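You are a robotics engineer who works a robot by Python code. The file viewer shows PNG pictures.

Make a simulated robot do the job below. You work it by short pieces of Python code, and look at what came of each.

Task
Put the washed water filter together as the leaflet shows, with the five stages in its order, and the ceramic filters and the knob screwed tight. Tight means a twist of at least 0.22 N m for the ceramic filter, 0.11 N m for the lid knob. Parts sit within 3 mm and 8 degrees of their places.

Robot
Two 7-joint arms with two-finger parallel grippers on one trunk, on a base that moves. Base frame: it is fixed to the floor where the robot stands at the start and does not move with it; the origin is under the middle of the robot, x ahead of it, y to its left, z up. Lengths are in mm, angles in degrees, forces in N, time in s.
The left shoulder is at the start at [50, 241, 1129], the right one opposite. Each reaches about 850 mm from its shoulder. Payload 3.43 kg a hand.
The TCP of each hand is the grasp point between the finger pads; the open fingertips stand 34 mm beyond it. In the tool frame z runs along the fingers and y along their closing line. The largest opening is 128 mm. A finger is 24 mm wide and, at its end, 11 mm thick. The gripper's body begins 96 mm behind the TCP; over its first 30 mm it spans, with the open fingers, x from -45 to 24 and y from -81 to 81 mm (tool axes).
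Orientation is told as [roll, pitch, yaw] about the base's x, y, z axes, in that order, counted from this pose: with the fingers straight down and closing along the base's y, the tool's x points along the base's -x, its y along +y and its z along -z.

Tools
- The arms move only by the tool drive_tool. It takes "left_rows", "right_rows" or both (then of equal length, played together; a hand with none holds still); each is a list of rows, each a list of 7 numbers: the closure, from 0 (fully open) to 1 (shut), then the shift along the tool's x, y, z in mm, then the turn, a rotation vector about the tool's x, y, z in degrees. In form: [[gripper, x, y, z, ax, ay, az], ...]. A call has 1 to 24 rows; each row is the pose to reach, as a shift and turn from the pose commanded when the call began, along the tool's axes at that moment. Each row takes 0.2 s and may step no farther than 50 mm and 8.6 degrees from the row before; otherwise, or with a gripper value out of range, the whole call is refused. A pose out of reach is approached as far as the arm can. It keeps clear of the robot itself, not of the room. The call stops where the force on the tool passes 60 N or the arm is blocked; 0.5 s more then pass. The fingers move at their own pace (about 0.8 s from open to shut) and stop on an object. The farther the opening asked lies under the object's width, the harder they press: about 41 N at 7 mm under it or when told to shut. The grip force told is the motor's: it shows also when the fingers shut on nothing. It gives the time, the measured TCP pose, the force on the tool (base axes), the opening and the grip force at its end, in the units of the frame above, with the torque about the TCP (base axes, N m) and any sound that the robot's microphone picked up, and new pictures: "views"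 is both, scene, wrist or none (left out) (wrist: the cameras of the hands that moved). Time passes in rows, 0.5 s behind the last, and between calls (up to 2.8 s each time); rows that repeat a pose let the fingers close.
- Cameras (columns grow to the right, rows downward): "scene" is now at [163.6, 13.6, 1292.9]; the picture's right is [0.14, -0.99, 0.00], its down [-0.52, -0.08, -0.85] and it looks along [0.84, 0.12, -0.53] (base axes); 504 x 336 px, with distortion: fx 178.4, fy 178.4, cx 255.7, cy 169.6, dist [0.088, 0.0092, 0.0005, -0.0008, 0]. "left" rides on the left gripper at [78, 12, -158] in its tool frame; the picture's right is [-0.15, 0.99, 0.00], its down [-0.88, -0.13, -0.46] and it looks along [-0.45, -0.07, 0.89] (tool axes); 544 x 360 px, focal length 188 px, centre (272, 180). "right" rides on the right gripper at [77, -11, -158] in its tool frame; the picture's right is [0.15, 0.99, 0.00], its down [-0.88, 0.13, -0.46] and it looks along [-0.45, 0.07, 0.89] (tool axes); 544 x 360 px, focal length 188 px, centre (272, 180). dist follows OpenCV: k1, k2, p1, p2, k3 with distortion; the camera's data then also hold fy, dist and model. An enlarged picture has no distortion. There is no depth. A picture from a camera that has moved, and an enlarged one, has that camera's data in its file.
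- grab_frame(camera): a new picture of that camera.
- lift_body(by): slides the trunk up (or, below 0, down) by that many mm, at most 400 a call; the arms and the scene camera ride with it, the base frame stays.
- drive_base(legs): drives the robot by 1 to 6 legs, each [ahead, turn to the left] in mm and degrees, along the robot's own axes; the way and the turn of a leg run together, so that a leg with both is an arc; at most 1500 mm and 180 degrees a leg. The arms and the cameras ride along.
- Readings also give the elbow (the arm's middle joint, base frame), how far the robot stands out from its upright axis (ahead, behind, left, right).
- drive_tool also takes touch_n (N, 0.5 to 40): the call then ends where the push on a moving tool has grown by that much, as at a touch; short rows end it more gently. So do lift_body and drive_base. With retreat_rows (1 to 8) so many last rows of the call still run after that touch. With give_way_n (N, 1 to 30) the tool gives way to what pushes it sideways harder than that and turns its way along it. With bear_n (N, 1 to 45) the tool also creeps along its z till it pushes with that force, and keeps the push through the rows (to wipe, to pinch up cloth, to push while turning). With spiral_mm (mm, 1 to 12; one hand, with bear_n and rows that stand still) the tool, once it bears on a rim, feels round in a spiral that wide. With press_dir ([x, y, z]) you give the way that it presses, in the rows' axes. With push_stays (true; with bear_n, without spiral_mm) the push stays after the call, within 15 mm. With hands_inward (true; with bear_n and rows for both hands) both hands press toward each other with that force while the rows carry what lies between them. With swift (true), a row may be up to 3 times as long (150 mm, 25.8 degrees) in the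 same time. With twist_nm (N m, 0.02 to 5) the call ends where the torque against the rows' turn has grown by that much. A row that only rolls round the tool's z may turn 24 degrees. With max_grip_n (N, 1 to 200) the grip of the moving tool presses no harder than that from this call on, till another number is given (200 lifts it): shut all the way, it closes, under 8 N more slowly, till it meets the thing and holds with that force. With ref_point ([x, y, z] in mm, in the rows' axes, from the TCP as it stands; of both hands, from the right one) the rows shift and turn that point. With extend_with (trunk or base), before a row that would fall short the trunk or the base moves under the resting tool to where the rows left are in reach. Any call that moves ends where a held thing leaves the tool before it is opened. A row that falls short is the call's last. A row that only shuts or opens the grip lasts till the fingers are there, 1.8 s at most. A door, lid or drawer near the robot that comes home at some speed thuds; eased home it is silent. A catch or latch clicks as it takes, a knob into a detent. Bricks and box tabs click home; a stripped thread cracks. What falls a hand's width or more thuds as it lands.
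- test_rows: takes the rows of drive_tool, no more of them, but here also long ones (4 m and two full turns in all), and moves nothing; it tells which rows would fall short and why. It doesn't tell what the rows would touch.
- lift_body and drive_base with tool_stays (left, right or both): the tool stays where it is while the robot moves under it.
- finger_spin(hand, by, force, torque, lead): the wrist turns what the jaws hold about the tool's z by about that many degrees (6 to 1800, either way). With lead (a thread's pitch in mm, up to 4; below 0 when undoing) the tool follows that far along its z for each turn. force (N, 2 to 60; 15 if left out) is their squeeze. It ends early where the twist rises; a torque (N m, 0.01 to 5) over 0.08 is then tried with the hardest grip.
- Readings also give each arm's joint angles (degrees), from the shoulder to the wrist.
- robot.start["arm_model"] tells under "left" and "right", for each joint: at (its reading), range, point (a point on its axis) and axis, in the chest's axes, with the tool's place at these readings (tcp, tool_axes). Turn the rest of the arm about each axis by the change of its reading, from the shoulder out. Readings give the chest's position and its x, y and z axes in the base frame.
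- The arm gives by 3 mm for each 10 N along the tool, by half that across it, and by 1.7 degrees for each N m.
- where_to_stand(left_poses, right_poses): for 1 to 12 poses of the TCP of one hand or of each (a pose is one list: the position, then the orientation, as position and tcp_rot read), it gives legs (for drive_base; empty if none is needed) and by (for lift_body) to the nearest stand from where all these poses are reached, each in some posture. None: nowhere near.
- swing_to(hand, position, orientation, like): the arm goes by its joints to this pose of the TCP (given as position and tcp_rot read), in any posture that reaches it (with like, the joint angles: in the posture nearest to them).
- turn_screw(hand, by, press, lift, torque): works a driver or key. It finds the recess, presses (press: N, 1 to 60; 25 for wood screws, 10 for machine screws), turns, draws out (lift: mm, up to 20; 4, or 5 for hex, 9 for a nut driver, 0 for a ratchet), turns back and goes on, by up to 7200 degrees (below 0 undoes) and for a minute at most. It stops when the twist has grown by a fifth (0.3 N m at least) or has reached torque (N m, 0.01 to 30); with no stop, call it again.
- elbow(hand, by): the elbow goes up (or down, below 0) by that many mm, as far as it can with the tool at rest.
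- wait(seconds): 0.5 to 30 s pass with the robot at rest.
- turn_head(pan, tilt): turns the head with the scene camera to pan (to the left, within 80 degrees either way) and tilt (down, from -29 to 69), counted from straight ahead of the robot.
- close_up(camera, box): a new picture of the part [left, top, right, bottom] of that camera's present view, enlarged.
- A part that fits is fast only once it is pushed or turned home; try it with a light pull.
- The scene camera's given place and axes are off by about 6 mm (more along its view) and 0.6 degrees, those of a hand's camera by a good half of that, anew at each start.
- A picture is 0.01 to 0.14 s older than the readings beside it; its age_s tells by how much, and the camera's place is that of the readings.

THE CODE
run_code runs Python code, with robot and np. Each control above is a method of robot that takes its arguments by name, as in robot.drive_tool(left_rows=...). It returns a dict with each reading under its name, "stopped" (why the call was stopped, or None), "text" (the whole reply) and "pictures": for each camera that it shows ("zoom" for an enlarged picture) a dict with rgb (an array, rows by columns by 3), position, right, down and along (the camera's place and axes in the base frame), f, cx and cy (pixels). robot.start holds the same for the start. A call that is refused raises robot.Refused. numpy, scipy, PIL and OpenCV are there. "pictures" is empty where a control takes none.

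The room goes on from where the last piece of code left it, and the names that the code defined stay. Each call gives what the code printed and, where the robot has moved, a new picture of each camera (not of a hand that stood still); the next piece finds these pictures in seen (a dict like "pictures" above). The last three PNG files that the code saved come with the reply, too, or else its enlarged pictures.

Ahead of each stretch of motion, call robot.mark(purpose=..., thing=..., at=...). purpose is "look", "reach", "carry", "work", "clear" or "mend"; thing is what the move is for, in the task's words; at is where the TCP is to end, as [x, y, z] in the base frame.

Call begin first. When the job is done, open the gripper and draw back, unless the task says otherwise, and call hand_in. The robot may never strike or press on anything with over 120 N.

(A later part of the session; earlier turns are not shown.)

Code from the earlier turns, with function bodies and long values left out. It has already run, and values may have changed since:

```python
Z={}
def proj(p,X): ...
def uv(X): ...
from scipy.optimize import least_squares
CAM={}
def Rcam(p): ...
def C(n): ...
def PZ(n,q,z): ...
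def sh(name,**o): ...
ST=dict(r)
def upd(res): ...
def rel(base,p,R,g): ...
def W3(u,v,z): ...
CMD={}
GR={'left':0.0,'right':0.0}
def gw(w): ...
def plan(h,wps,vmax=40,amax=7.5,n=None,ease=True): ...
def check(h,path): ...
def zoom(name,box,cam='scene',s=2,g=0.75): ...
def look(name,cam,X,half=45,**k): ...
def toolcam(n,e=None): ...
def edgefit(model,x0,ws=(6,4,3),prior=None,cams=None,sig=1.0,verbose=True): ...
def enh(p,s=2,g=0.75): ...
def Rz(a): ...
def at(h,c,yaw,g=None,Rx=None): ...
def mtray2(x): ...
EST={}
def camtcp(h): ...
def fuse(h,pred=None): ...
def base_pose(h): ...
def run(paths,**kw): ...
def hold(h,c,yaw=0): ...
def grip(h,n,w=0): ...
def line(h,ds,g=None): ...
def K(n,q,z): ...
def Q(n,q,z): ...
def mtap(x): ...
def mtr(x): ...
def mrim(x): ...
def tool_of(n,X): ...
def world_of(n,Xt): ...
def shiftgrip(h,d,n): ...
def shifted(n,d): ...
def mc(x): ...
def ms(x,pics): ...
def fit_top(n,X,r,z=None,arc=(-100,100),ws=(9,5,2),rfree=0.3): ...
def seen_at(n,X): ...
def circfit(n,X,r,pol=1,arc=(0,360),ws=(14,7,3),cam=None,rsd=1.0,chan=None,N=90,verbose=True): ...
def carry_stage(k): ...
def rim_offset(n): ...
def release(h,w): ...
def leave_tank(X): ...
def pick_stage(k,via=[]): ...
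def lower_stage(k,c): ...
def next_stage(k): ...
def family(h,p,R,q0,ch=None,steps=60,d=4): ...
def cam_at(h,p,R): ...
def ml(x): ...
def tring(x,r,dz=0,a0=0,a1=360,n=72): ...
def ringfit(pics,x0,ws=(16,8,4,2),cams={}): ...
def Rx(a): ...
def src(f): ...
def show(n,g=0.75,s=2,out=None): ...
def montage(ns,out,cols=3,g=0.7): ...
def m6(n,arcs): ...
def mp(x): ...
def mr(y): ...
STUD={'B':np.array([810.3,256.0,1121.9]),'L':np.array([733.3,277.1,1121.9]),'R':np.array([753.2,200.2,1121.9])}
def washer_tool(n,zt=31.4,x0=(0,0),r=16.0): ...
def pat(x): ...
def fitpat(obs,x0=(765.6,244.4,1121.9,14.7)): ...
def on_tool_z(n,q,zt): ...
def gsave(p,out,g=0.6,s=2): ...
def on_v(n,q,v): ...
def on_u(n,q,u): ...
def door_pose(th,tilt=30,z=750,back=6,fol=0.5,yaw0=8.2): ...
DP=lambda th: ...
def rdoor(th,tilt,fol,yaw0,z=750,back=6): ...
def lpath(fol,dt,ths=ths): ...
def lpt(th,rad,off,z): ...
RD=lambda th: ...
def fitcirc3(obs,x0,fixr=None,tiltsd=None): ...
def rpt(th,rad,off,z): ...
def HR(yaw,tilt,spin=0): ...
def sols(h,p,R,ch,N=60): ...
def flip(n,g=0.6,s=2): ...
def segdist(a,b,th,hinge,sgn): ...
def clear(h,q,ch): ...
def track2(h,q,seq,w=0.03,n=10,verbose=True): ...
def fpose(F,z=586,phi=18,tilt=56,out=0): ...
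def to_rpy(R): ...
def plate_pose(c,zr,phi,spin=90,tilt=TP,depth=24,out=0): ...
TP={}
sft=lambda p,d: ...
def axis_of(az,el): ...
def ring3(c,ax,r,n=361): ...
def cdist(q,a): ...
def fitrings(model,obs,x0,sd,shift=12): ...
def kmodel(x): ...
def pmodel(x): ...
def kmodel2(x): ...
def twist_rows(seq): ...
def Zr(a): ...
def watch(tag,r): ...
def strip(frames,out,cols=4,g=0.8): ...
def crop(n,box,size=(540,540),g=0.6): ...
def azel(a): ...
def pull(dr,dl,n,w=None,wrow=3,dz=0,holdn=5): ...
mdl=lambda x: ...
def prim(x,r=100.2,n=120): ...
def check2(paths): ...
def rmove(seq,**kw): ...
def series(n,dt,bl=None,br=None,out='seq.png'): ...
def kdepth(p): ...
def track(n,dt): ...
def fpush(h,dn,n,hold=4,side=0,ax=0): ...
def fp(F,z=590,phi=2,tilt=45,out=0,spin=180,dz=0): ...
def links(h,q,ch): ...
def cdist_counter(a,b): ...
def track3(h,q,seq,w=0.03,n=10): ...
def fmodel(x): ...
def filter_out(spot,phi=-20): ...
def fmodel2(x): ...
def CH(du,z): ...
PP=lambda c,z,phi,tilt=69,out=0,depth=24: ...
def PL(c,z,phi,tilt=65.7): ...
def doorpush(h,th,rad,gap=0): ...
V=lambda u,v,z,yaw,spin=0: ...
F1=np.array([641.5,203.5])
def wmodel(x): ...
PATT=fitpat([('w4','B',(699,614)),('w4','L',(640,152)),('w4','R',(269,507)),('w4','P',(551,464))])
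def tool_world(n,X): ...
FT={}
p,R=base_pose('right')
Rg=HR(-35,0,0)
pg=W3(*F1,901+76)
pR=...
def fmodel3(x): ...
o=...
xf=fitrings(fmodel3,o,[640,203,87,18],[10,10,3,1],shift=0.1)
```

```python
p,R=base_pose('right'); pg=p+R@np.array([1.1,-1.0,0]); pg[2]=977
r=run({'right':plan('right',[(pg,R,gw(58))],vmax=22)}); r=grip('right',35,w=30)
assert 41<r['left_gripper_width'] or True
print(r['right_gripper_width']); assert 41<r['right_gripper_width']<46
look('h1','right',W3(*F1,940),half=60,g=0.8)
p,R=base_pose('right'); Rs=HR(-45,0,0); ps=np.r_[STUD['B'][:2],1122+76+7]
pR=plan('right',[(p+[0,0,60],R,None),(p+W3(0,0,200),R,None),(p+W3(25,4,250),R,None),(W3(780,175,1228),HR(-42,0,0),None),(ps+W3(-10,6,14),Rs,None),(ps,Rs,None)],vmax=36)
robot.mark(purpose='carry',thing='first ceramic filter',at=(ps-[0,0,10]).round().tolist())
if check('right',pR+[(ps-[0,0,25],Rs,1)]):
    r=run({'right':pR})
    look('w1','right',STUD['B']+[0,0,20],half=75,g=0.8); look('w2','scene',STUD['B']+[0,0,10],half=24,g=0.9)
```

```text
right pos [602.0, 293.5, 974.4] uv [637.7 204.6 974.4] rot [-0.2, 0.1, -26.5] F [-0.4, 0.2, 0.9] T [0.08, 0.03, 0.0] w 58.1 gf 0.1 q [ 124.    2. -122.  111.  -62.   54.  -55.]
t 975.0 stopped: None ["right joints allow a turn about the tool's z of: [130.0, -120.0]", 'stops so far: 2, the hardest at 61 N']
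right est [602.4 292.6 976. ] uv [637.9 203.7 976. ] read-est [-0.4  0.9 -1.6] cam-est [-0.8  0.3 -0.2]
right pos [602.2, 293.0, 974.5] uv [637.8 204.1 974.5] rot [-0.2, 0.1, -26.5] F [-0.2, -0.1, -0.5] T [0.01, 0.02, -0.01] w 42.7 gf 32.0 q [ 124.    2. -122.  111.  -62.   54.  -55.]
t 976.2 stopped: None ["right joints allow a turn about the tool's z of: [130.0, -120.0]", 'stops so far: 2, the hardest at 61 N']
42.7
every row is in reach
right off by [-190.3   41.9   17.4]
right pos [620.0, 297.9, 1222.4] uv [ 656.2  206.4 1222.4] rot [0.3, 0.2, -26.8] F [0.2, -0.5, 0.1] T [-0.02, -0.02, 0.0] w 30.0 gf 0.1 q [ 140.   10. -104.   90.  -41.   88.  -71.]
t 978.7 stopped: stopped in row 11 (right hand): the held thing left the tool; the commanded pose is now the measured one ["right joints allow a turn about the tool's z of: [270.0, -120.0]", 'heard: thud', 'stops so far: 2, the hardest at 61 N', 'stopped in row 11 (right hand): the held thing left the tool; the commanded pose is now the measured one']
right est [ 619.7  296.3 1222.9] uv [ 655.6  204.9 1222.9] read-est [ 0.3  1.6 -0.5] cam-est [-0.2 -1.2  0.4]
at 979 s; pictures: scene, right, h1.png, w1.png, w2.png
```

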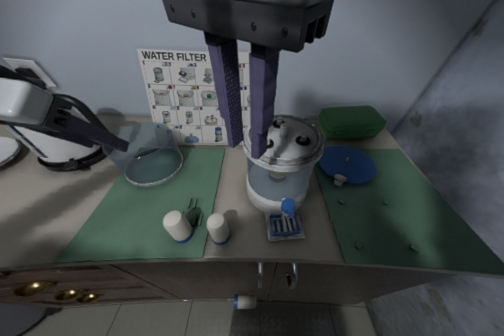

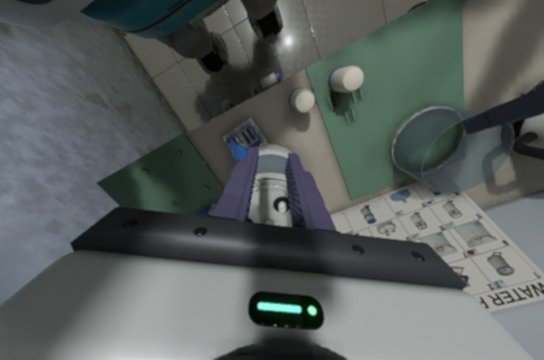

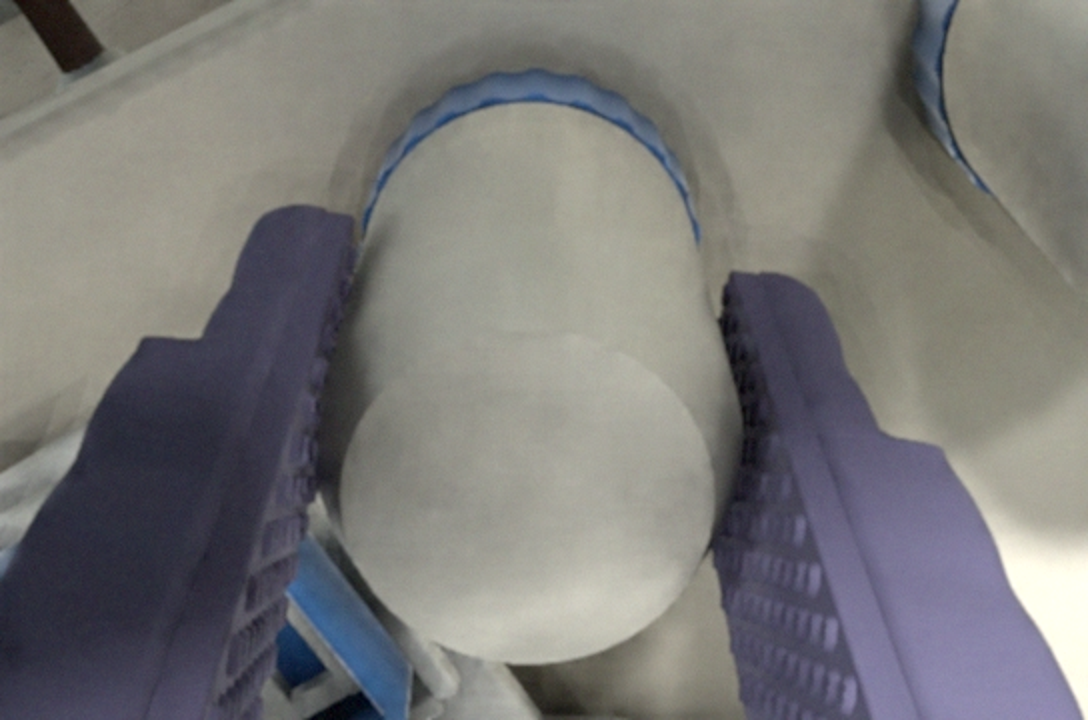

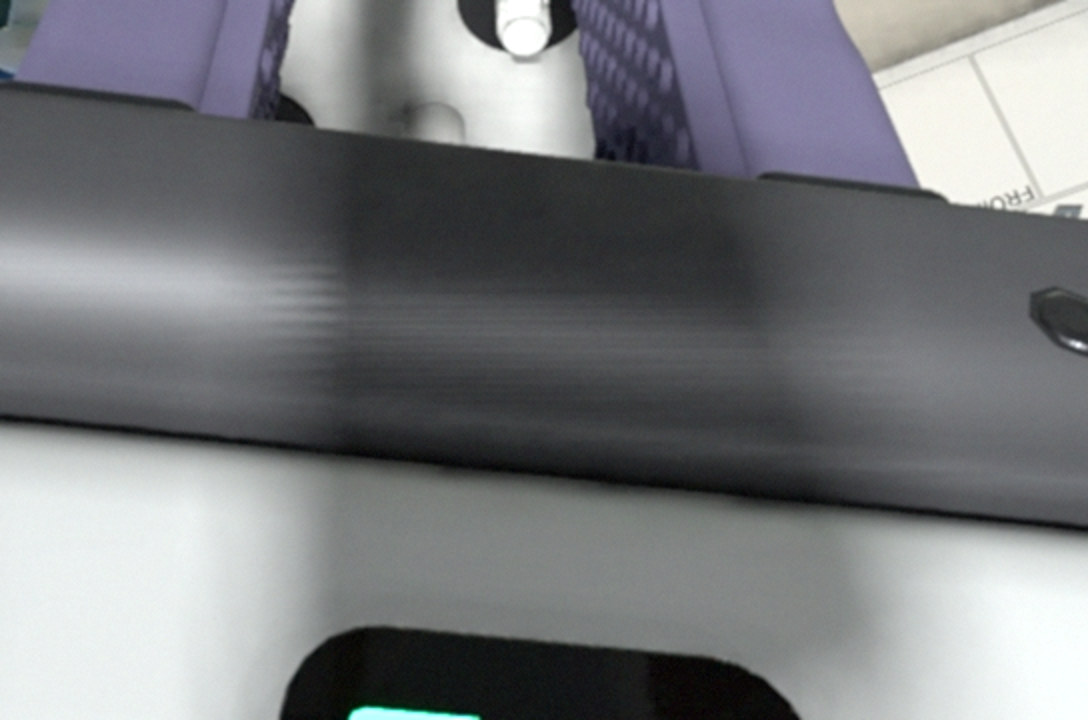

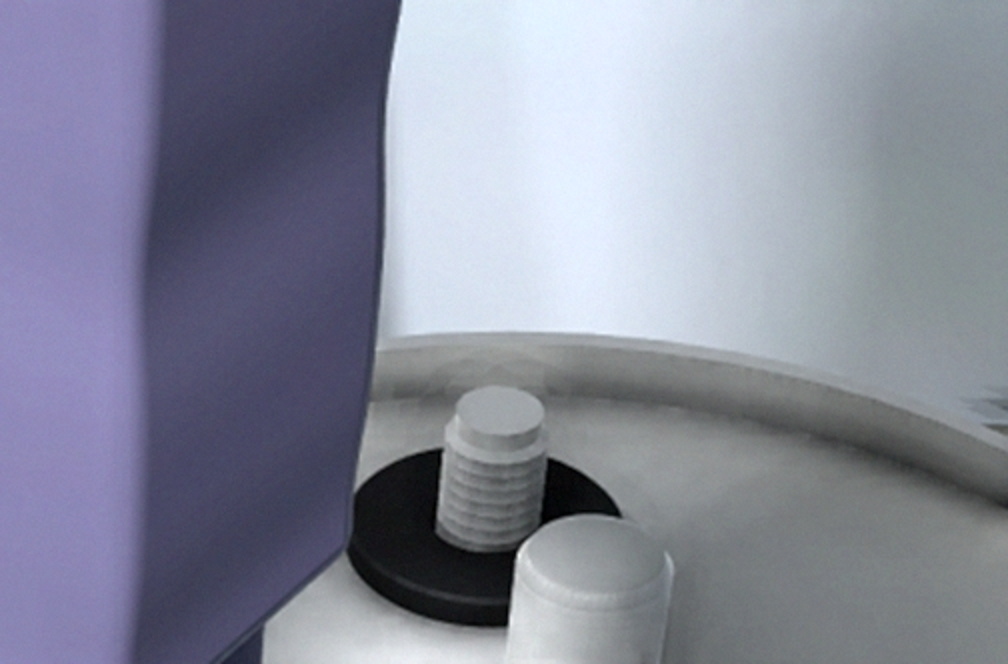

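```python
fs=robot.grab_frame(camera='scene'); print(fs['text']); gsave(fs['pictures']['scene'],'sd.png',g=0.5)
fr=robot.grab_frame(camera='right')['pictures']['right']; gsave(fr,'fr.png',g=0.5)
zoom('h2',[170,0,350,119],'right',g=0.5)
```

```text
taken
at 979 s; pictures: sd.png, fr.png, h2.png
```

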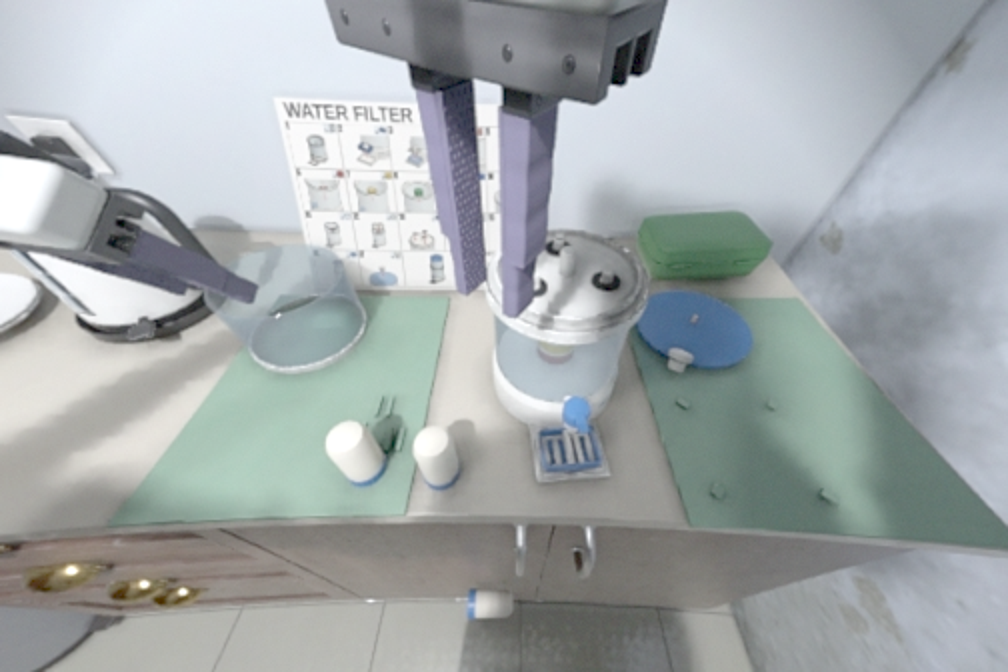

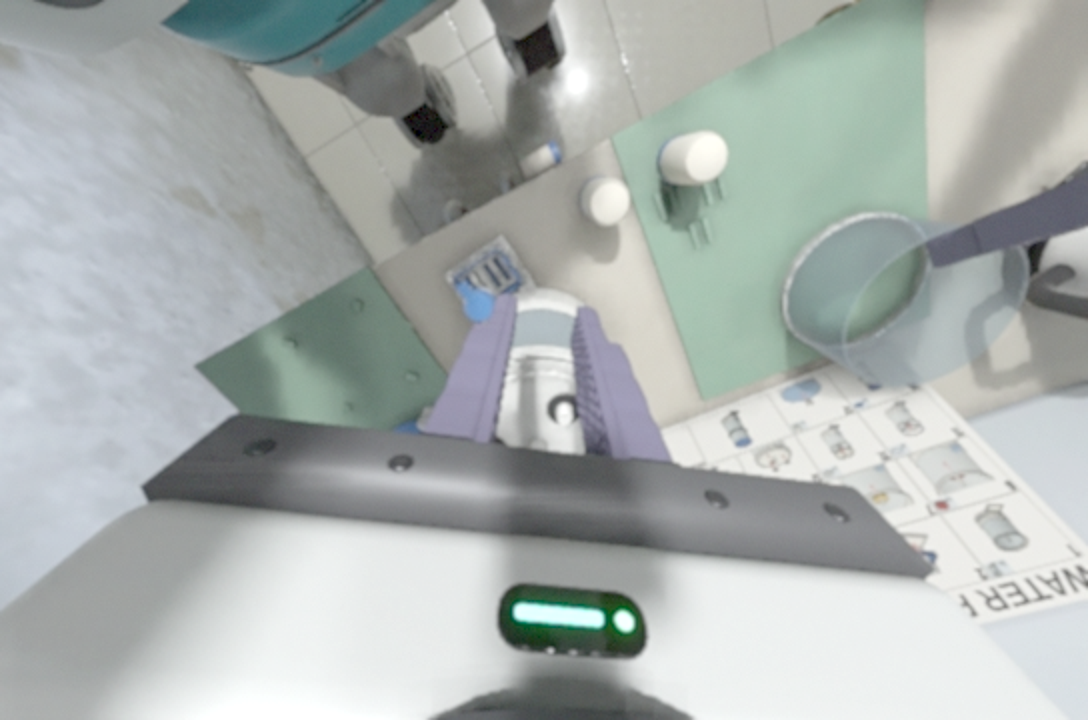

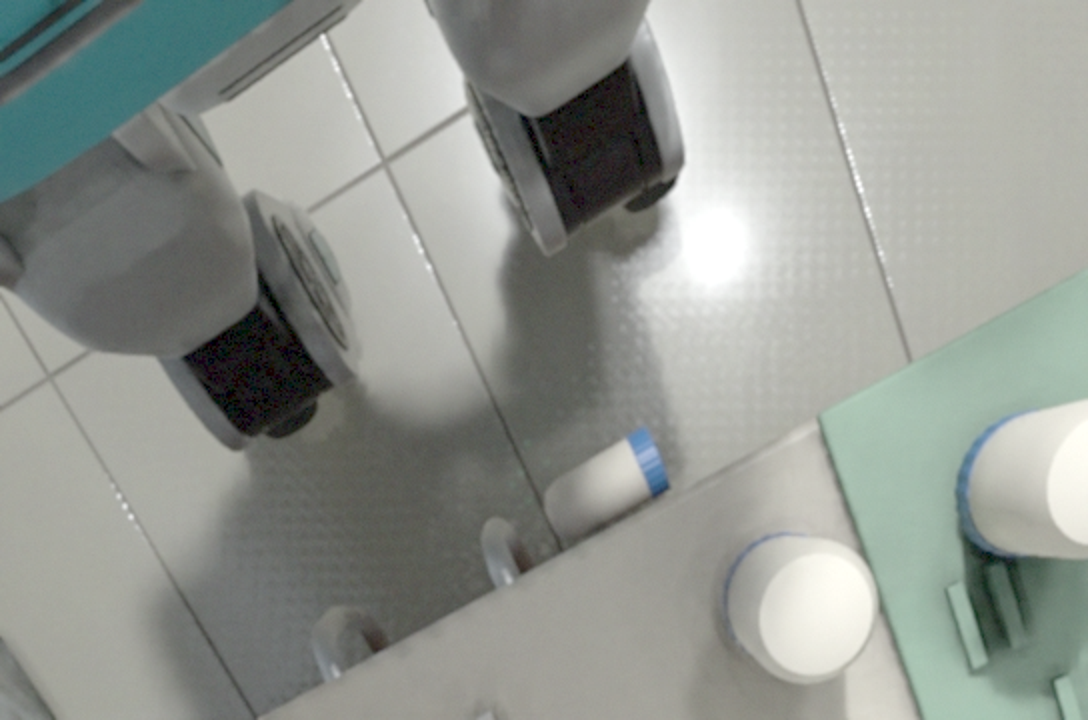

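```python
robot.mark(purpose='mend',thing='fallen ceramic filter',at=[620,298,1222])
r=upd(robot.wait(seconds=3)); print([l for l in r['text'].split('\n') if 'heard' in l])
fs=robot.grab_frame(camera='scene'); gsave(fs['pictures']['scene'],'sd.png',g=0.5)
fr=robot.grab_frame(camera='right')['pictures']['right']; gsave(fr,'fr.png',g=0.5)
fl=robot.grab_frame(camera='left')['pictures']['left']; gsave(fl,'fl.png',g=0.5)
```

```text
[]
at 982 s; pictures: scene, sd.png, fr.png, fl.png
```

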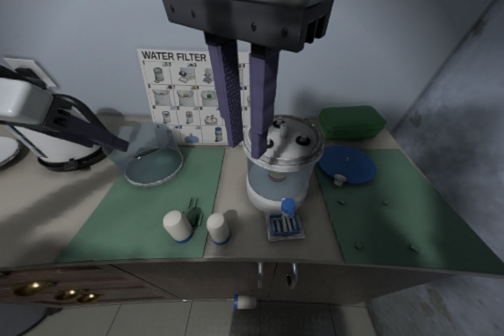

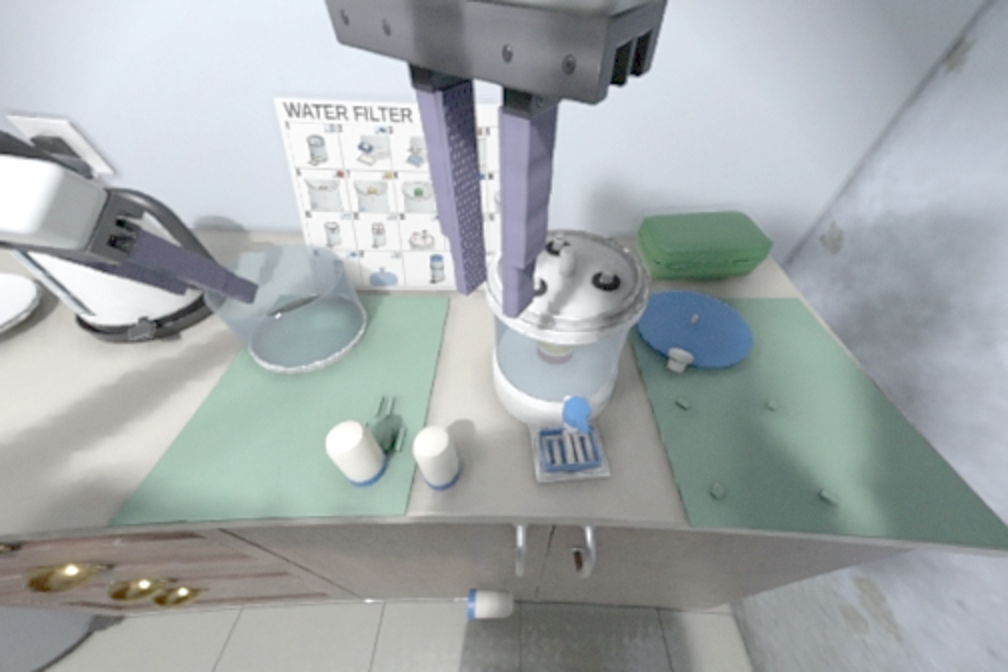

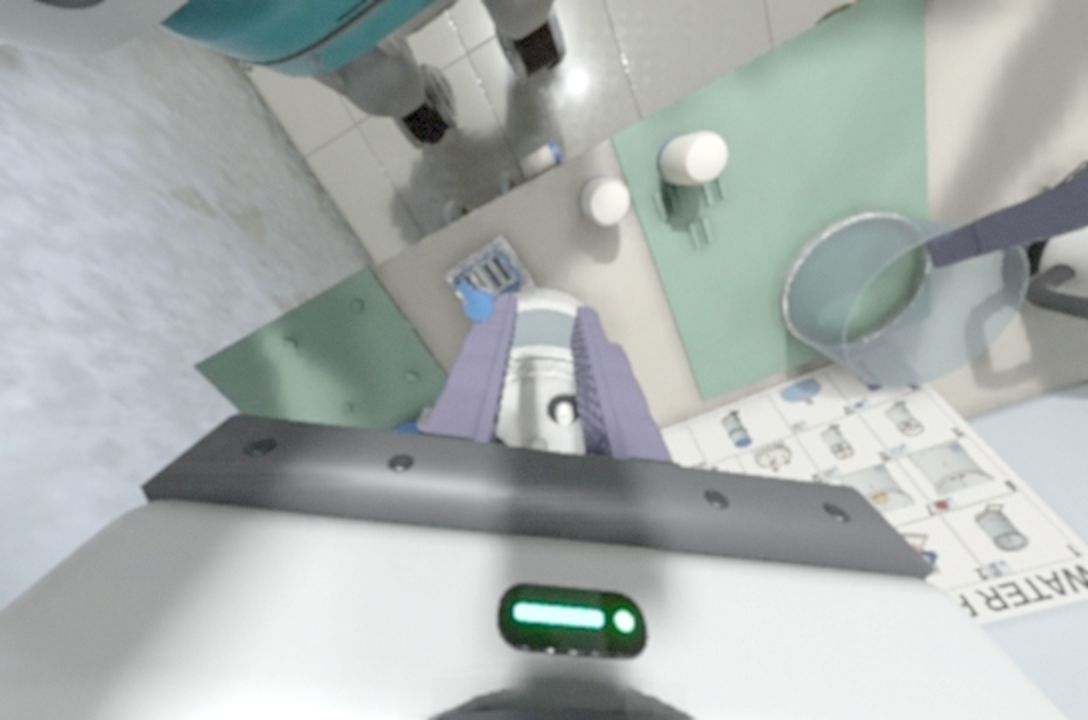

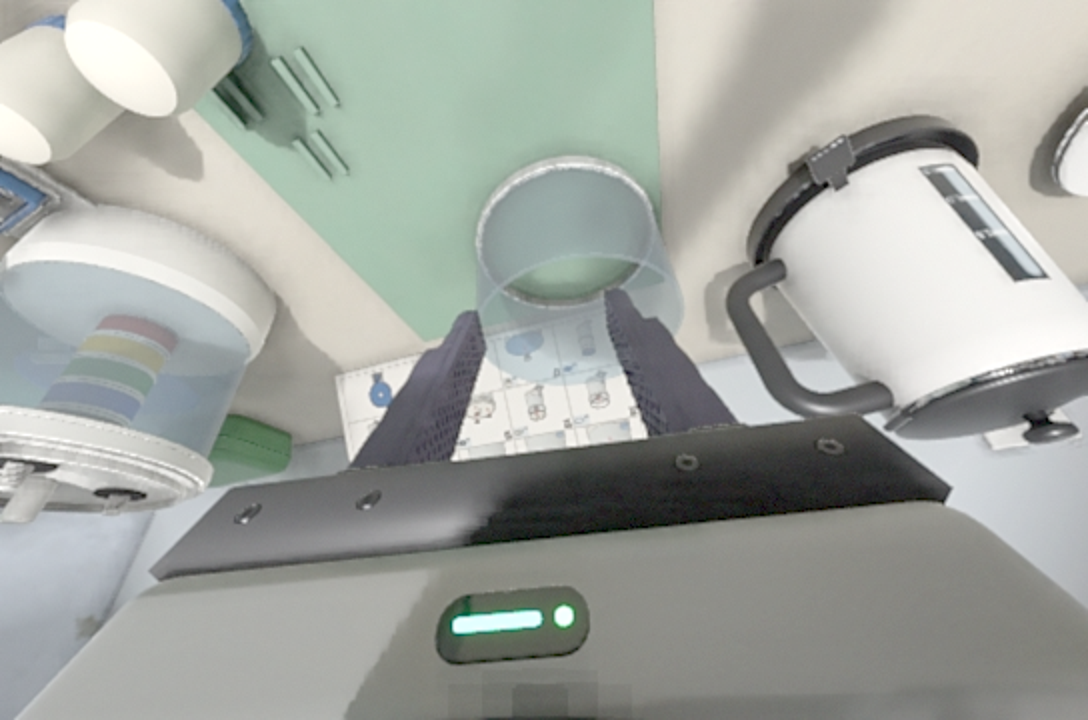

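```python
zoom('d1',[215,270,295,323],g=0.55); zoom('d2',[235,55,305,101],'right',g=0.55)
Z['sd']=fs['pictures']['scene']; Z['fr']=fr; CAM['fr']='right'
sh('filter',sd=(491,604),fr=(541,161)); print(uv(Z['sd']['position']),uv(fr['position']))
```

```text
filter [531.  319.  409.4] uv [571.1 240.  409.4] [2.2, 2.2]
[ 458.9  191.8 1355.1] [ 585.8  240.1 1381.1]
at 982 s; pictures: d1.png, d2.png
```

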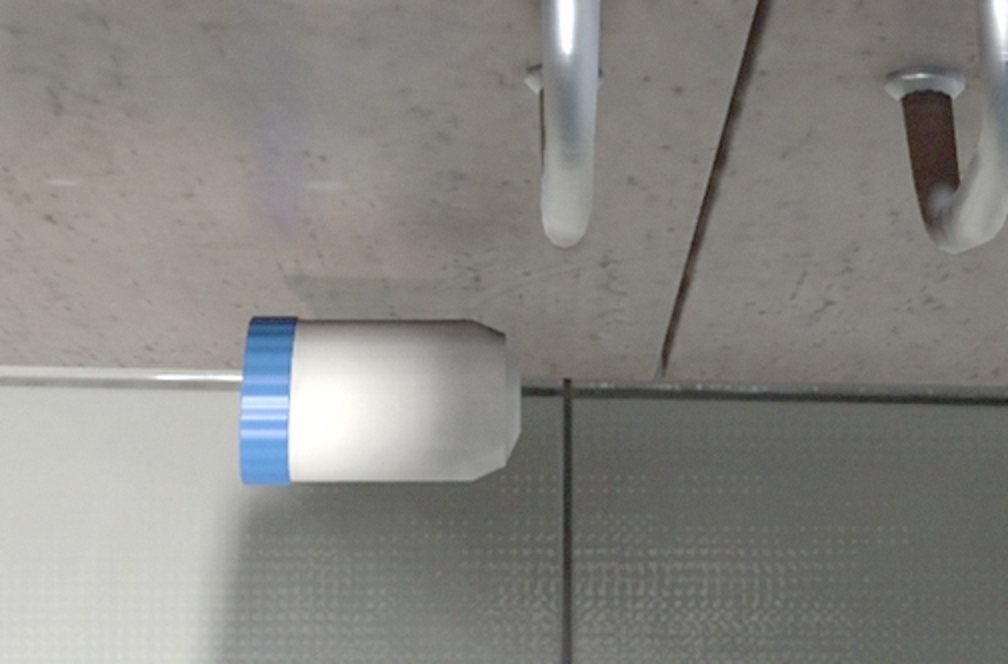

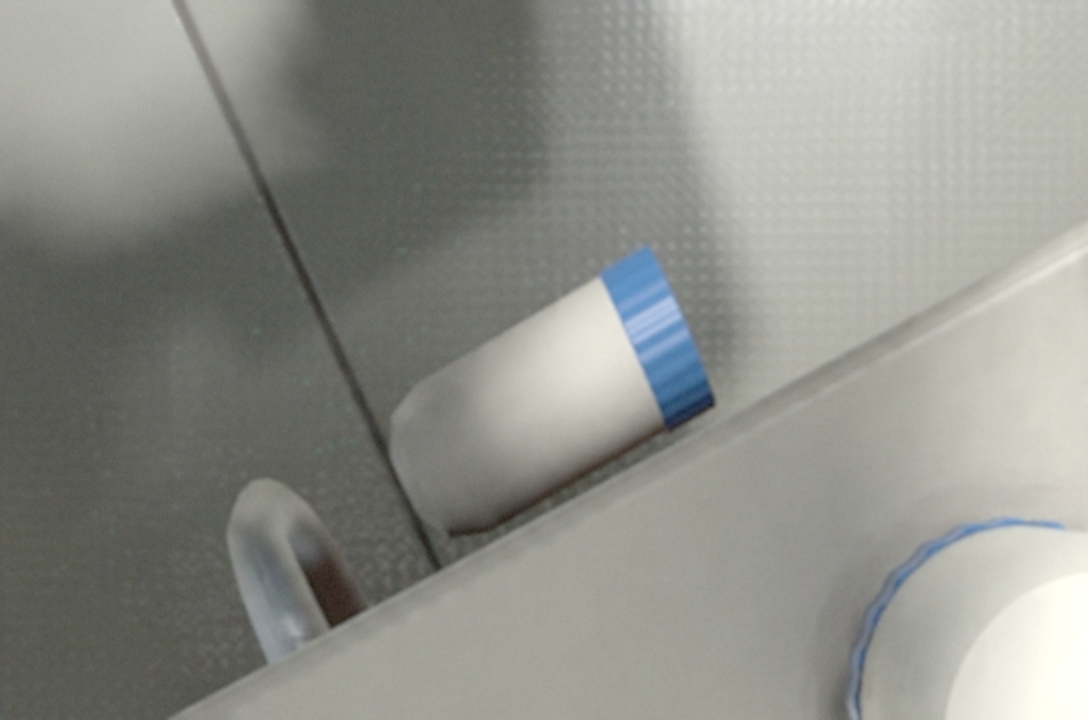

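```python
def cylfit(obs,x0):
    """obs: picture -> corner points (2x): collar end two corners, shoulder two corners"""
    def res(x):
        c=W3(*x[:3]); ax=axis_of(x[3],x[4]); out=[]
        for n,(e1,e2,s1,s2) in obs.items():
            cam=C(n); v=c-np.array(cam['position']); t=np.cross(ax,v); t/=np.linalg.norm(t)
            P=np.array([c+t*23,c-t*23,c+ax*x[5]+t*22.3,c+ax*x[5]-t*22.3]); q=proj(cam,P)*2; Q=np.array([e1,e2,s1,s2],float)
            if np.linalg.norm(q[0]-Q[0])>np.linalg.norm(q[1]-Q[0]): q=q[[1,0,3,2]]
            d=q-Q; m=d.mean(0); out+=list((d-m).ravel()/2)+list(m/12)
        out.append((x[5]-72)/2); return np.array(out)
    s=least_squares(res,x0); print(s.x.round(1),np.abs(s.fun).max().round(1)); return s.x
ob={'d1':[(251,317),(244,484),(470,321),(473,481)],'d2':[(648,247),(715,404),(420,381),(487,530)]}
xd=cylfit(ob,[571,283,410,-90,0,72])
for n in ob: cylfit({n:ob[n]},[571,283,410,-90,0,72])
print(ST['stands out'],ST['robot x, y, heading'],uv([*ST['robot x, y, heading'][:2],0]))
for nm,q,z in [('door bottom edge',(660,377),100),('door gap top',(758,5),700)]: print(nm,uv(PZ('d1',q,z)))
print(robot.start.keys()); print(robot.start['text'])
```

```text
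[572.3 284.8 398.  -89.9   2.5  75.9] 2.0
[572.7 283.2 412.3 -88.9  -4.   74.9] 1.5
[570.8 285.2 396.  -90.    0.3  75.7] 1.9
[502.0, 280.0, 603.0, 334.0] [274.0, 230.5, 9.1] [304.1 189.1   0. ]
door bottom edge [617.9 131.5 100. ]
door gap top [623.6 131.1 700. ]
dict_keys(['stopped', 'text', 'clock', 'left_position', 'left_tcp_rot', 'left_contact_force', 'left_torque', 'left_gripper_width', 'left_finger_force', 'left_joint angles', 'left_elbow', 'right_position', 'right_tcp_rot', 'right_contact_force', 'right_torque', 'right_gripper_width', 'right_finger_force', 'right_joint angles', 'right_elbow', 'trunk travel left (down, up)', 'robot x, y, heading', 'stands out', 'chest position', 'chest axes', 'head pan, tilt', 'pictures', 'arm_model'])
clock: 0.0
left_position: [361.5, 251.3, 1279.2]
left_tcp_rot: [0.0, 0.0, 0.0]
left_contact_force: [0.2, 0.6, 0.0]
left_torque: [0.0, -0.02, -0.03]
left_gripper_width: 128.0
left_finger_force: 0.1
left_joint angles: [-15.9, 146.7, 51.3, 79.0, -36.2, 113.0, -144.5]
left_elbow: [134.9, 397.7, 1381.9]
right_position: [369.6, -44.6, 1284.0]
right_tcp_rot: [0.1, -0.1, 0.0]
right_contact_force: [-0.3, 0.5, -0.9]
right_torque: [-0.02, 0.0, -0.01]
right_gripper_width: 128.0
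right_finger_force: 0.0
right_joint angles: [144.2, 9.3, -96.2, 62.6, -41.3, 115.2, -118.2]
right_elbow: [233.1, -270.6, 1377.3]
trunk travel left (down, up): [-300.0, 101.0]
robot x, y, heading: [-0.6, -1.6, -0.0]
stands out: [416.0, 280.0, 473.0, 338.0]
chest position: [-0.2, 0.5, 1128.3]
chest axes: [[1.0, 0.0, 0.0], [0.0, 1.0, 0.0], [0.0, 0.0, 1.0]]
head pan, tilt: [8.2, 31.9]
at 982 s; pictures: none, as the robot has not moved
```

```python
FD=np.array([572.,239.,400.])
def dpose(tilt,spin=0,yaw=0,deep=8,up=0):
    R=HR(yaw,tilt,spin); return W3(*FD)-R[:,2]*(34.4-deep+up),R
for h in ('left','right'):
    for tilt in (5,12,20,30):
        for spin in (0,):
            p,R=dpose(tilt,spin)
            t=robot.test_rows(**{h+'_rows':[rel(base_pose(h),p,R,gw(110))]})['text']; print(h,tilt,spin,t)
```

```text
left 5 0 left hand would fall short: row 1 (row 1: the arm is stretched; short by 10.0 mm and 0.0 degrees; no clear posture reaches the last pose from here; it does with the base -100.0 mm ahead and 0.0 to the left and the trunk moved by -150.0; with extend_with the robot looks for a place from which the rows are in reach)
left 12 0 left hand would fall short: row 1 (row 1: the arm would meet the robot's body; short by 93.0 mm and 2.0 degrees; no clear posture reaches the last pose from here; it does with the base -100.0 mm ahead and 0.0 to the left and the trunk moved by -150.0; with extend_with the robot looks for a place from which the rows are in reach)
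left 20 0 left hand would fall short: row 1 (row 1: the arm would meet the robot's body; short by 134.0 mm and 3.0 degrees; no clear posture reaches the last pose from here; it does with the base -100.0 mm ahead and 0.0 to the left and the trunk moved by -150.0; with extend_with the robot looks for a place from which the rows are in reach)
left 30 0 left hand would fall short: row 1 (row 1: the arm would meet the robot's body; short by 171.0 mm and 2.0 degrees; no clear posture reaches the last pose from here; it does with the base -200.0 mm ahead and 0.0 to the left and the trunk moved by -150.0; with extend_with the robot looks for a place from which the rows are in reach)
right 5 0 right hand would fall short: row 1 (row 1: the arm would meet the robot's body; short by 72.0 mm and 3.0 degrees; no clear posture reaches the last pose from here; it does with the base -100.0 mm ahead and 0.0 to the left and the trunk moved by -300.0; with extend_with the robot looks for a place from which the rows are in reach)
right 12 0 right hand would fall short: row 1 (row 1: the arm would meet the robot's body; short by 89.0 mm and 4.0 degrees; no clear posture reaches the last pose from here; it does with the base -100.0 mm ahead and 0.0 to the left and the trunk moved by -150.0; with extend_with the robot looks for a place from which the rows are in reach)
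right 20 0 right hand would fall short: row 1 (row 1: the arm would meet the robot's body; short by 120.0 mm and 6.0 degrees; no clear posture reaches the last pose from here; it does with the base -100.0 mm ahead and 0.0 to the left and the trunk moved by -150.0; with extend_with the robot looks for a place from which the rows are in reach)
right 30 0 right hand would fall short: row 1 (row 1: the arm would meet the robot's body; short by 141.0 mm and 8.0 degrees; no clear posture reaches the last pose from here; it does with the base -200.0 mm ahead and 0.0 to the left and the trunk moved by -300.0; with extend_with the robot looks for a place from which the rows are in reach)
at 982 s; pictures: scene
```

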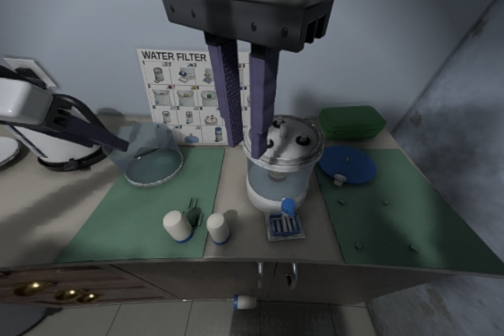

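```python
import re
def tst(h,p,R,g=gw(110)):
    t=robot.test_rows(**{h+'_rows':[rel(base_pose(h),p,R,g)]})['text']
    return t.replace('; with extend_with the robot looks for a place from which the rows are in reach','').replace(h+' hand would fall short: row 1 (row 1: ','')
for tilt in (-3,2,6):
    for spin in (0,180):
        for up in (0,8,16,30):
            p,R=dpose(tilt,spin,up=up); print(tilt,spin,up,tst('left',p,R))
```

```text
-3 0 0 the arm is stretched; short by 21.0 mm and 1.0 degrees; no clear posture reaches the last pose from here; it does with the base -100.0 mm ahead and 0.0 to the left and the trunk moved by -150.0)
-3 0 8 the arm would meet the robot's body; short by 13.0 mm and 1.0 degrees; no clear posture reaches the last pose from here; it does with the base -100.0 mm ahead and 0.0 to the left and the trunk moved by -150.0)
-3 0 16 the arm is stretched; short by 4.0 mm and 0.0 degrees; the last pose is in reach with the trunk moved by -100.0 mm)
-3 0 30 every row is in reach
-3 180 0 the arm is stretched; short by 23.0 mm and 5.0 degrees; no clear posture reaches the last pose from here; it does with the base -100.0 mm ahead and 0.0 to the left and the trunk moved by -150.0)
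-3 180 8 the arm is stretched; short by 14.0 mm and 3.0 degrees; no clear posture reaches the last pose from here; it does with the base -100.0 mm ahead and 0.0 to the left and the trunk moved by -150.0)
-3 180 16 the arm is stretched; short by 7.0 mm and 2.0 degrees; the last pose is in reach with the trunk moved by -100.0 mm)
-3 180 30 every row is in reach
2 0 0 the arm is stretched; short by 12.0 mm and 0.0 degrees; no clear posture reaches the last pose from here; it does with the base -100.0 mm ahead and 0.0 to the left and the trunk moved by -150.0)
2 0 8 the arm would meet the robot's body; short by 4.0 mm and 0.0 degrees; the last pose is in reach with the trunk moved by -300.0 mm)
2 0 16 every row is in reach
2 0 30 every row is in reach
2 180 0 the arm is stretched; short by 15.0 mm and 3.0 degrees; no clear posture reaches the last pose from here; it does with the base -100.0 mm ahead and 0.0 to the left and the trunk moved by -150.0)
2 180 8 the arm is stretched; short by 6.0 mm and 1.0 degrees; no clear posture reaches the last pose from here; it does with the base -100.0 mm ahead and 0.0 to the left and the trunk moved by -150.0)
2 180 16 every row is in reach
2 180 30 every row is in reach
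6 0 0 the arm would meet the robot's body; short by 13.0 mm and 0.0 degrees; no clear posture reaches the last pose from here; it does with the base -100.0 mm ahead and 0.0 to the left and the trunk moved by -150.0)
6 0 8 the arm would meet the robot's body; short by 18.0 mm and 1.0 degrees; no clear posture reaches the last pose from here; it does with the base -100.0 mm ahead and 0.0 to the left and the trunk moved by -150.0)
6 0 16 the arm would meet the robot's body; short by 20.0 mm and 1.0 degrees; the last pose is in reach with the trunk moved by -150.0 mm)
6 0 30 the arm would meet the robot's body; short by 20.0 mm and 1.0 degrees; the last pose is in reach with the trunk moved by -100.0 mm)
6 180 0 the arm is stretched; short by 10.0 mm and 2.0 degrees; no clear posture reaches the last pose from here; it does with the base -100.0 mm ahead and 0.0 to the left and the trunk moved by -150.0)
6 180 8 the arm would meet the robot's body; short by 4.0 mm and 1.0 degrees; no clear posture reaches the last pose from here; it does with the base -100.0 mm ahead and 0.0 to the left and the trunk moved by -150.0)
6 180 16 every row is in reach
6 180 30 every row is in reach
at 982 s; pictures: scene
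```

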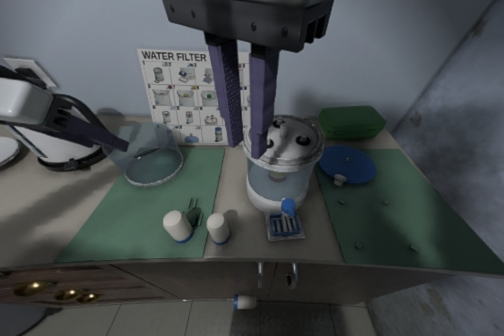

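```python
EST.clear(); CMD.clear(); fuse('right'); fuse('left'); GR['right']=gw(30)
F2=np.array([643.3,280.3]); Rg=HR(-30,0,0); pg=W3(*F2,977)
robot.mark(purpose='reach',thing='second ceramic filter',at=pg.round().tolist())
pR=plan('right',[(W3(645,272,1110),Rg,gw(60)),(pg+[0,0,58],Rg,gw(62))],vmax=36)
if check('right',pR+[(pg,Rg,1),(pg-[0,0,15],Rg,1)]):
    r=run({'right':pR})
    look('w1','right',W3(*F2,950),half=60,g=0.8)
```

```text
right est [ 619.7  296.5 1221.7] uv [ 655.7  205.1 1221.7] read-est [ 1.   0.1 -0.3] cam-est [-0.7 -0.1  0.2]
left est [ 686.7  630.6 1110. ] uv [ 769.6  526.2 1110. ] read-est [0.5 0.1 0. ] cam-est [-0.4 -0.1 -0. ]
every row is in reach
right pos [596.9, 368.8, 1034.3] uv [ 643.4  279.9 1034.3] rot [0.2, 0.0, -21.4] F [0.4, -0.3, 0.7] T [0.02, 0.01, 0.0] w 62.0 gf 0.1 q [ 127.   -7. -114.   96.  -52.   64.  -64.]
t 984.5 stopped: None ["right joints allow a turn about the tool's z of: [70.0, -120.0]", 'stops so far: 2, the hardest at 61 N']
right est [ 596.8  368.8 1034.8] uv [ 643.3  279.9 1034.8] read-est [ 0.1 -0.  -0.5] cam-est [ 0.1 -0.5  0.2]
at 985 s; pictures: scene, right, w1.png
```

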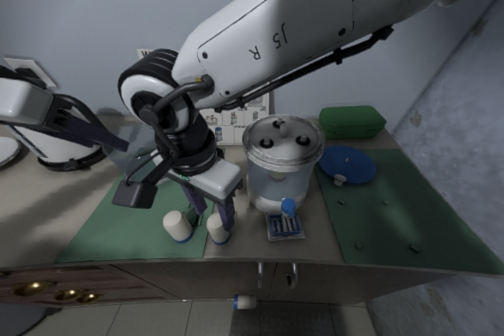

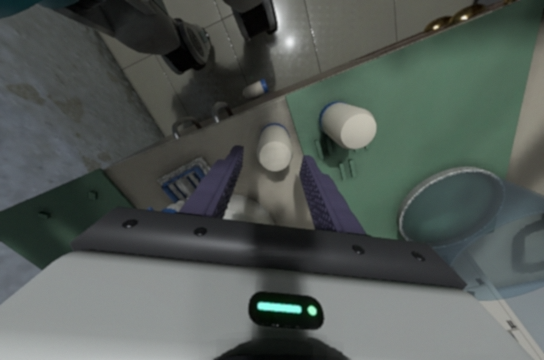

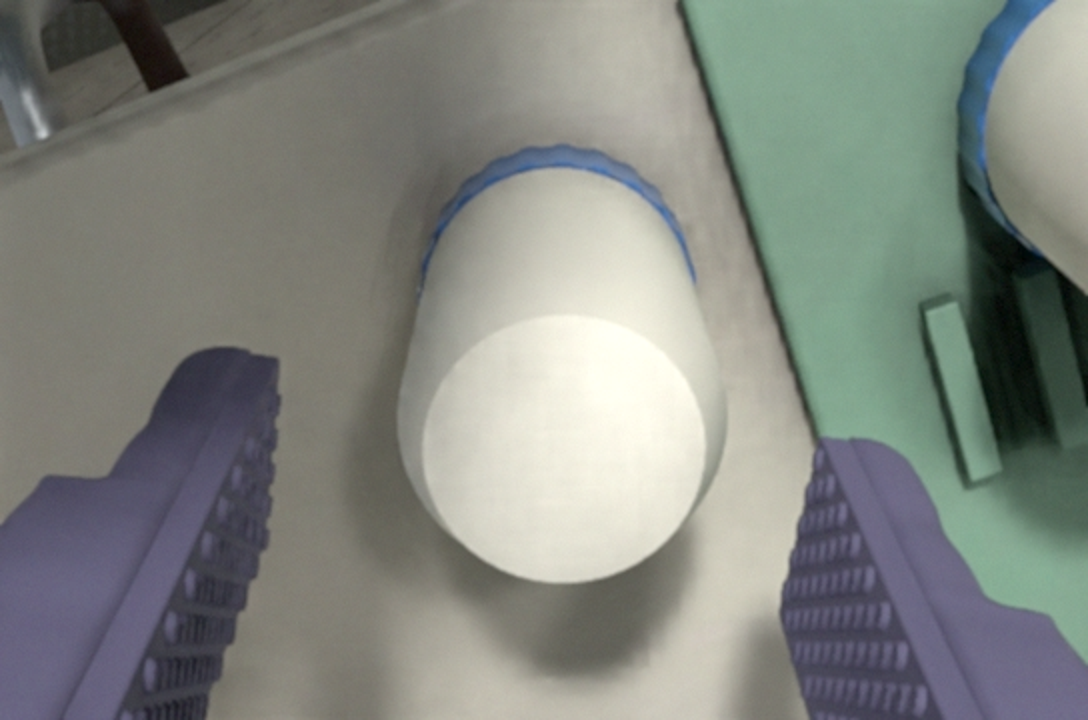

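```python
o=[('w1','T',np.array([(423,455),(440,380),(490,332),(563,314),(640,333),(690,385),(705,450),(688,515),(635,567),(563,583),(490,565),(440,515)],float)),('w1','B',np.array([(470,178),(510,153),(560,144),(610,155),(652,185)],float)),('w1','K',np.array([(450,220),(495,182),(560,166),(625,183),(670,228)],float))]
xf=fitrings(fmodel3,o,[643,280,84,18.3],[10,10,3,1],shift=0.1); ft=tool_of('w1',W3(xf[0],xf[1],960)); print(ft.round(2))
p,R=base_pose('right'); pg=p+R@np.array([ft[0],ft[1],0]); pg[2]=975
r=run({'right':plan('right',[(pg,R,gw(58))],vmax=22)}); r=grip('right',12,w=30)
HB=[222,125,322,191]
def held_top(n,z0=None,h='right'):
    """the held filter's top ring (r 18.3) in tool coordinates, from its outline"""
    x0=np.array([0,0,-9.0] if z0 is None else z0,float)
    Rw=Rcam(C(n))@Rcam(toolcam(n)).T
    x=edgefit(lambda x:[(n,np.array([world_of(n,x+18.3*np.array([np.cos(a),np.sin(a),0])) for a in np.radians(np.arange(0,360,6))]))],x0,ws=(14,7,3),verbose=False)
    return x
zoom('h1',HB,'right',g=1.0); t1=held_top('h1'); print('before',t1.round(1))
r=run({'right':line('right',[(0,0,6)]+[(0,0,12)]*6)})
zoom('h2',HB,'right',g=1.0); t2=held_top('h2',t1); print('after',t2.round(1),r.get('right_mean force'))
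```

```text
[645.5 281.8  84.5  18.3] {'w1': [-0.0, 0.0]} rms 0.47
[-0.36  3.17 74.97]
right pos [598.7, 371.3, 974.7] uv [645.5 282.1 974.7] rot [0.1, 0.0, -21.4] F [1.0, -0.4, 0.7] T [-0.01, -0.01, -0.03] w 58.9 gf 0.0 q [ 122.  -10. -119.   96.  -56.   56.  -62.]
t 985.8 stopped: None ["right joints allow a turn about the tool's z of: [40.0, -120.0]", 'stops so far: 2, the hardest at 61 N']
right est [598.2 371.5 975.1] uv [645.  282.3 975.1] read-est [ 0.5 -0.2 -0.4] cam-est [-0.6 -0.1  0.4]
right pos [599.0, 371.3, 974.3] uv [645.8 282.1 974.3] rot [0.2, 0.0, -21.4] F [0.3, -0.2, 0.6] T [0.01, 0.03, 0.01] w 43.9 gf 9.9 q [ 122.  -10. -119.   96.  -56.   57.  -62.]
t 987.5 stopped: None ["right joints allow a turn about the tool's z of: [40.0, -120.0]", 'stops so far: 2, the hardest at 61 N']
before [-0.1 -0.3 -9.8]
right pos [598.1, 372.2, 987.8] uv [645.1 283.1 987.8] rot [0.2, 0.0, -21.4] F [-0.5, 0.4, -1.0] T [0.01, 0.02, -0.01] w 43.9 gf 9.7 q [ 123.  -10. -118.   96.  -56.   58.  -63.]
t 989.0 stopped: None ["right joints allow a turn about the tool's z of: [40.0, -120.0]", 'stops so far: 2, the hardest at 61 N']
right est [598.2 370.9 987.7] uv [645.  281.8 987.7] read-est [-0.1  1.3  0.1] cam-est [ 0.1 -1.6  0.7]
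after [-0.1 -0.3 -9.9] [-0.18, -0.08, -1.33]
at 989 s; pictures: scene, right, h1.png, h2.png
```

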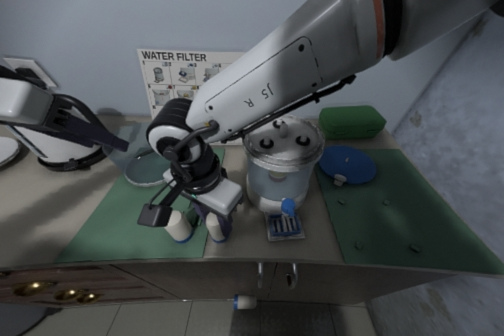

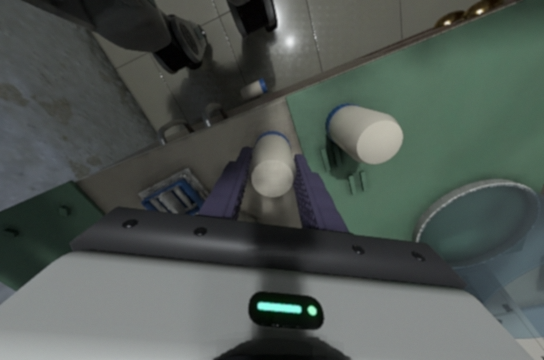

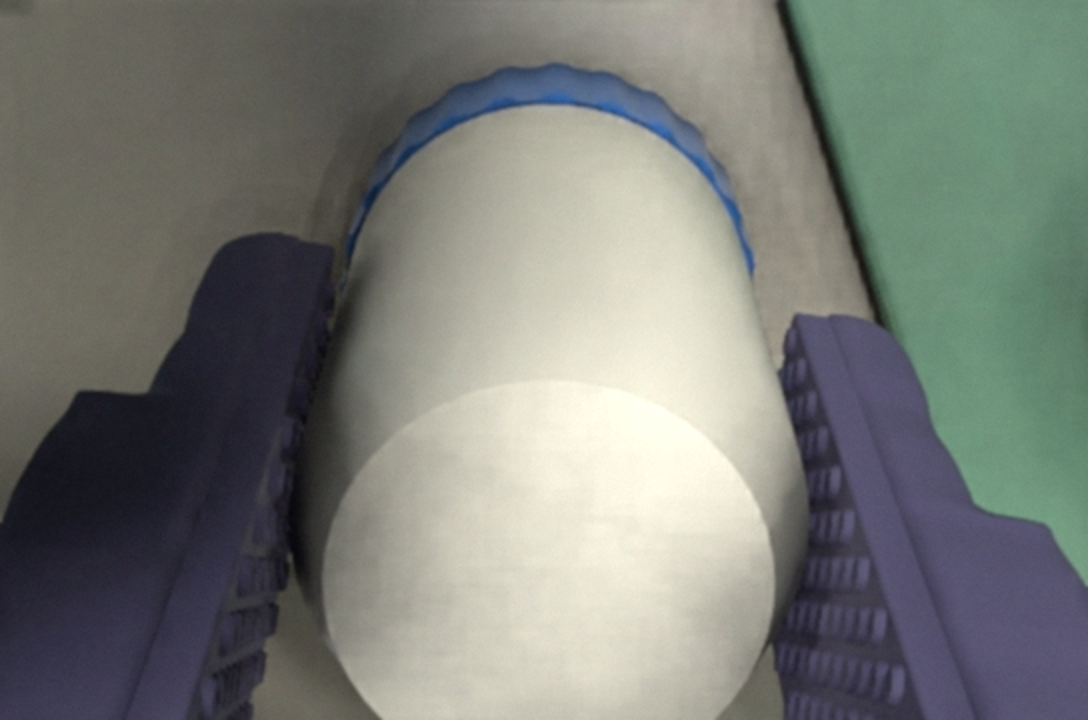

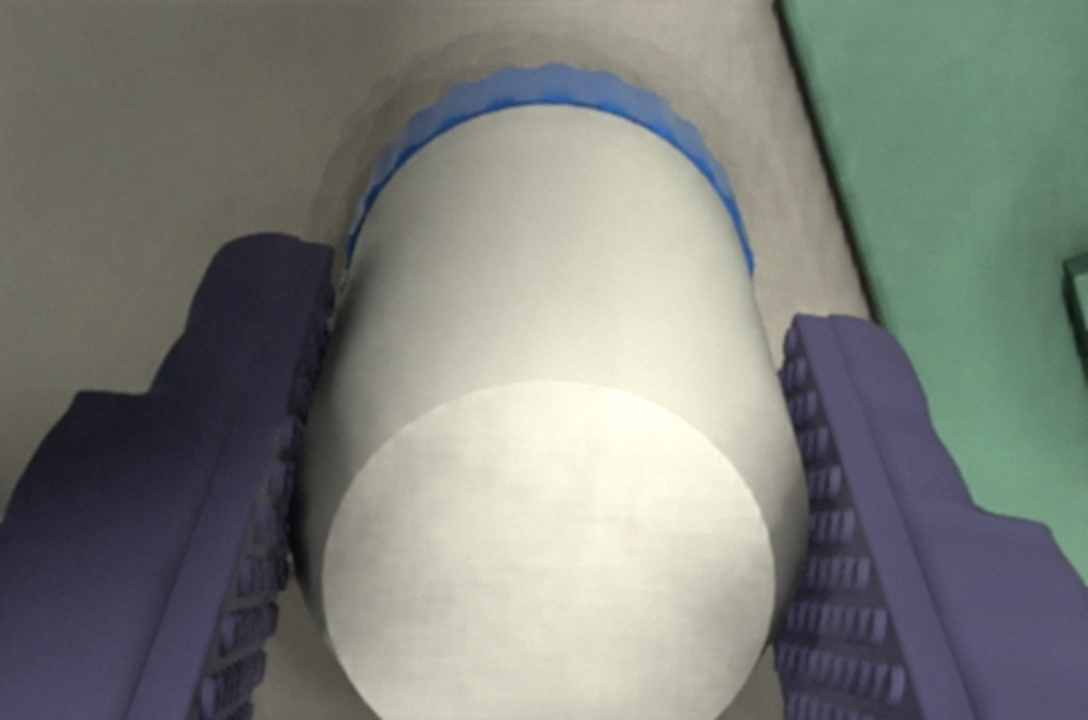

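```python
HB=[222,133,322,199]
robot.mark(purpose='carry',thing='second ceramic filter',at=np.r_[STUD['B'][:2],1195].round().tolist())
p,R=base_pose('right')
r=run({'right':plan('right',[(W3(690,282,1030),R,None)],vmax=30)})
zoom('h2',HB,'right',g=1.0); t2=held_top('h2',t1); print('stage 1',t2.round(1))
if abs(t2[2]-t1[2])<0.7:
    r=run({'right':plan('right',[(W3(700,278,1130),R,None),(W3(715,255,1222),R,None)],vmax=28)})
    zoom('h2',HB,'right',g=1.0); t2=held_top('h2',t1); print('stage 2',t2.round(1))
```

```text
right pos [643.6, 379.3, 1030.5] uv [ 691.1  283.6 1030.5] rot [0.1, 0.1, -21.4] F [0.6, -0.3, -0.1] T [0.01, -0.01, 0.0] w 43.3 gf 8.9 q [ 122.   -7. -115.   86.  -53.   67.  -72.]
t 990.2 stopped: None ["right joints allow a turn about the tool's z of: [70.0, -110.0]", 'stops so far: 2, the hardest at 61 N']
right est [ 642.9  377.9 1030.2] uv [ 690.3  282.3 1030.2] read-est [0.7 1.4 0.3] cam-est [-0.2 -0.6  0. ]
stage 1 [-0.1 -0.3 -8.9]
at 990 s; pictures: scene, right, h2.png
```

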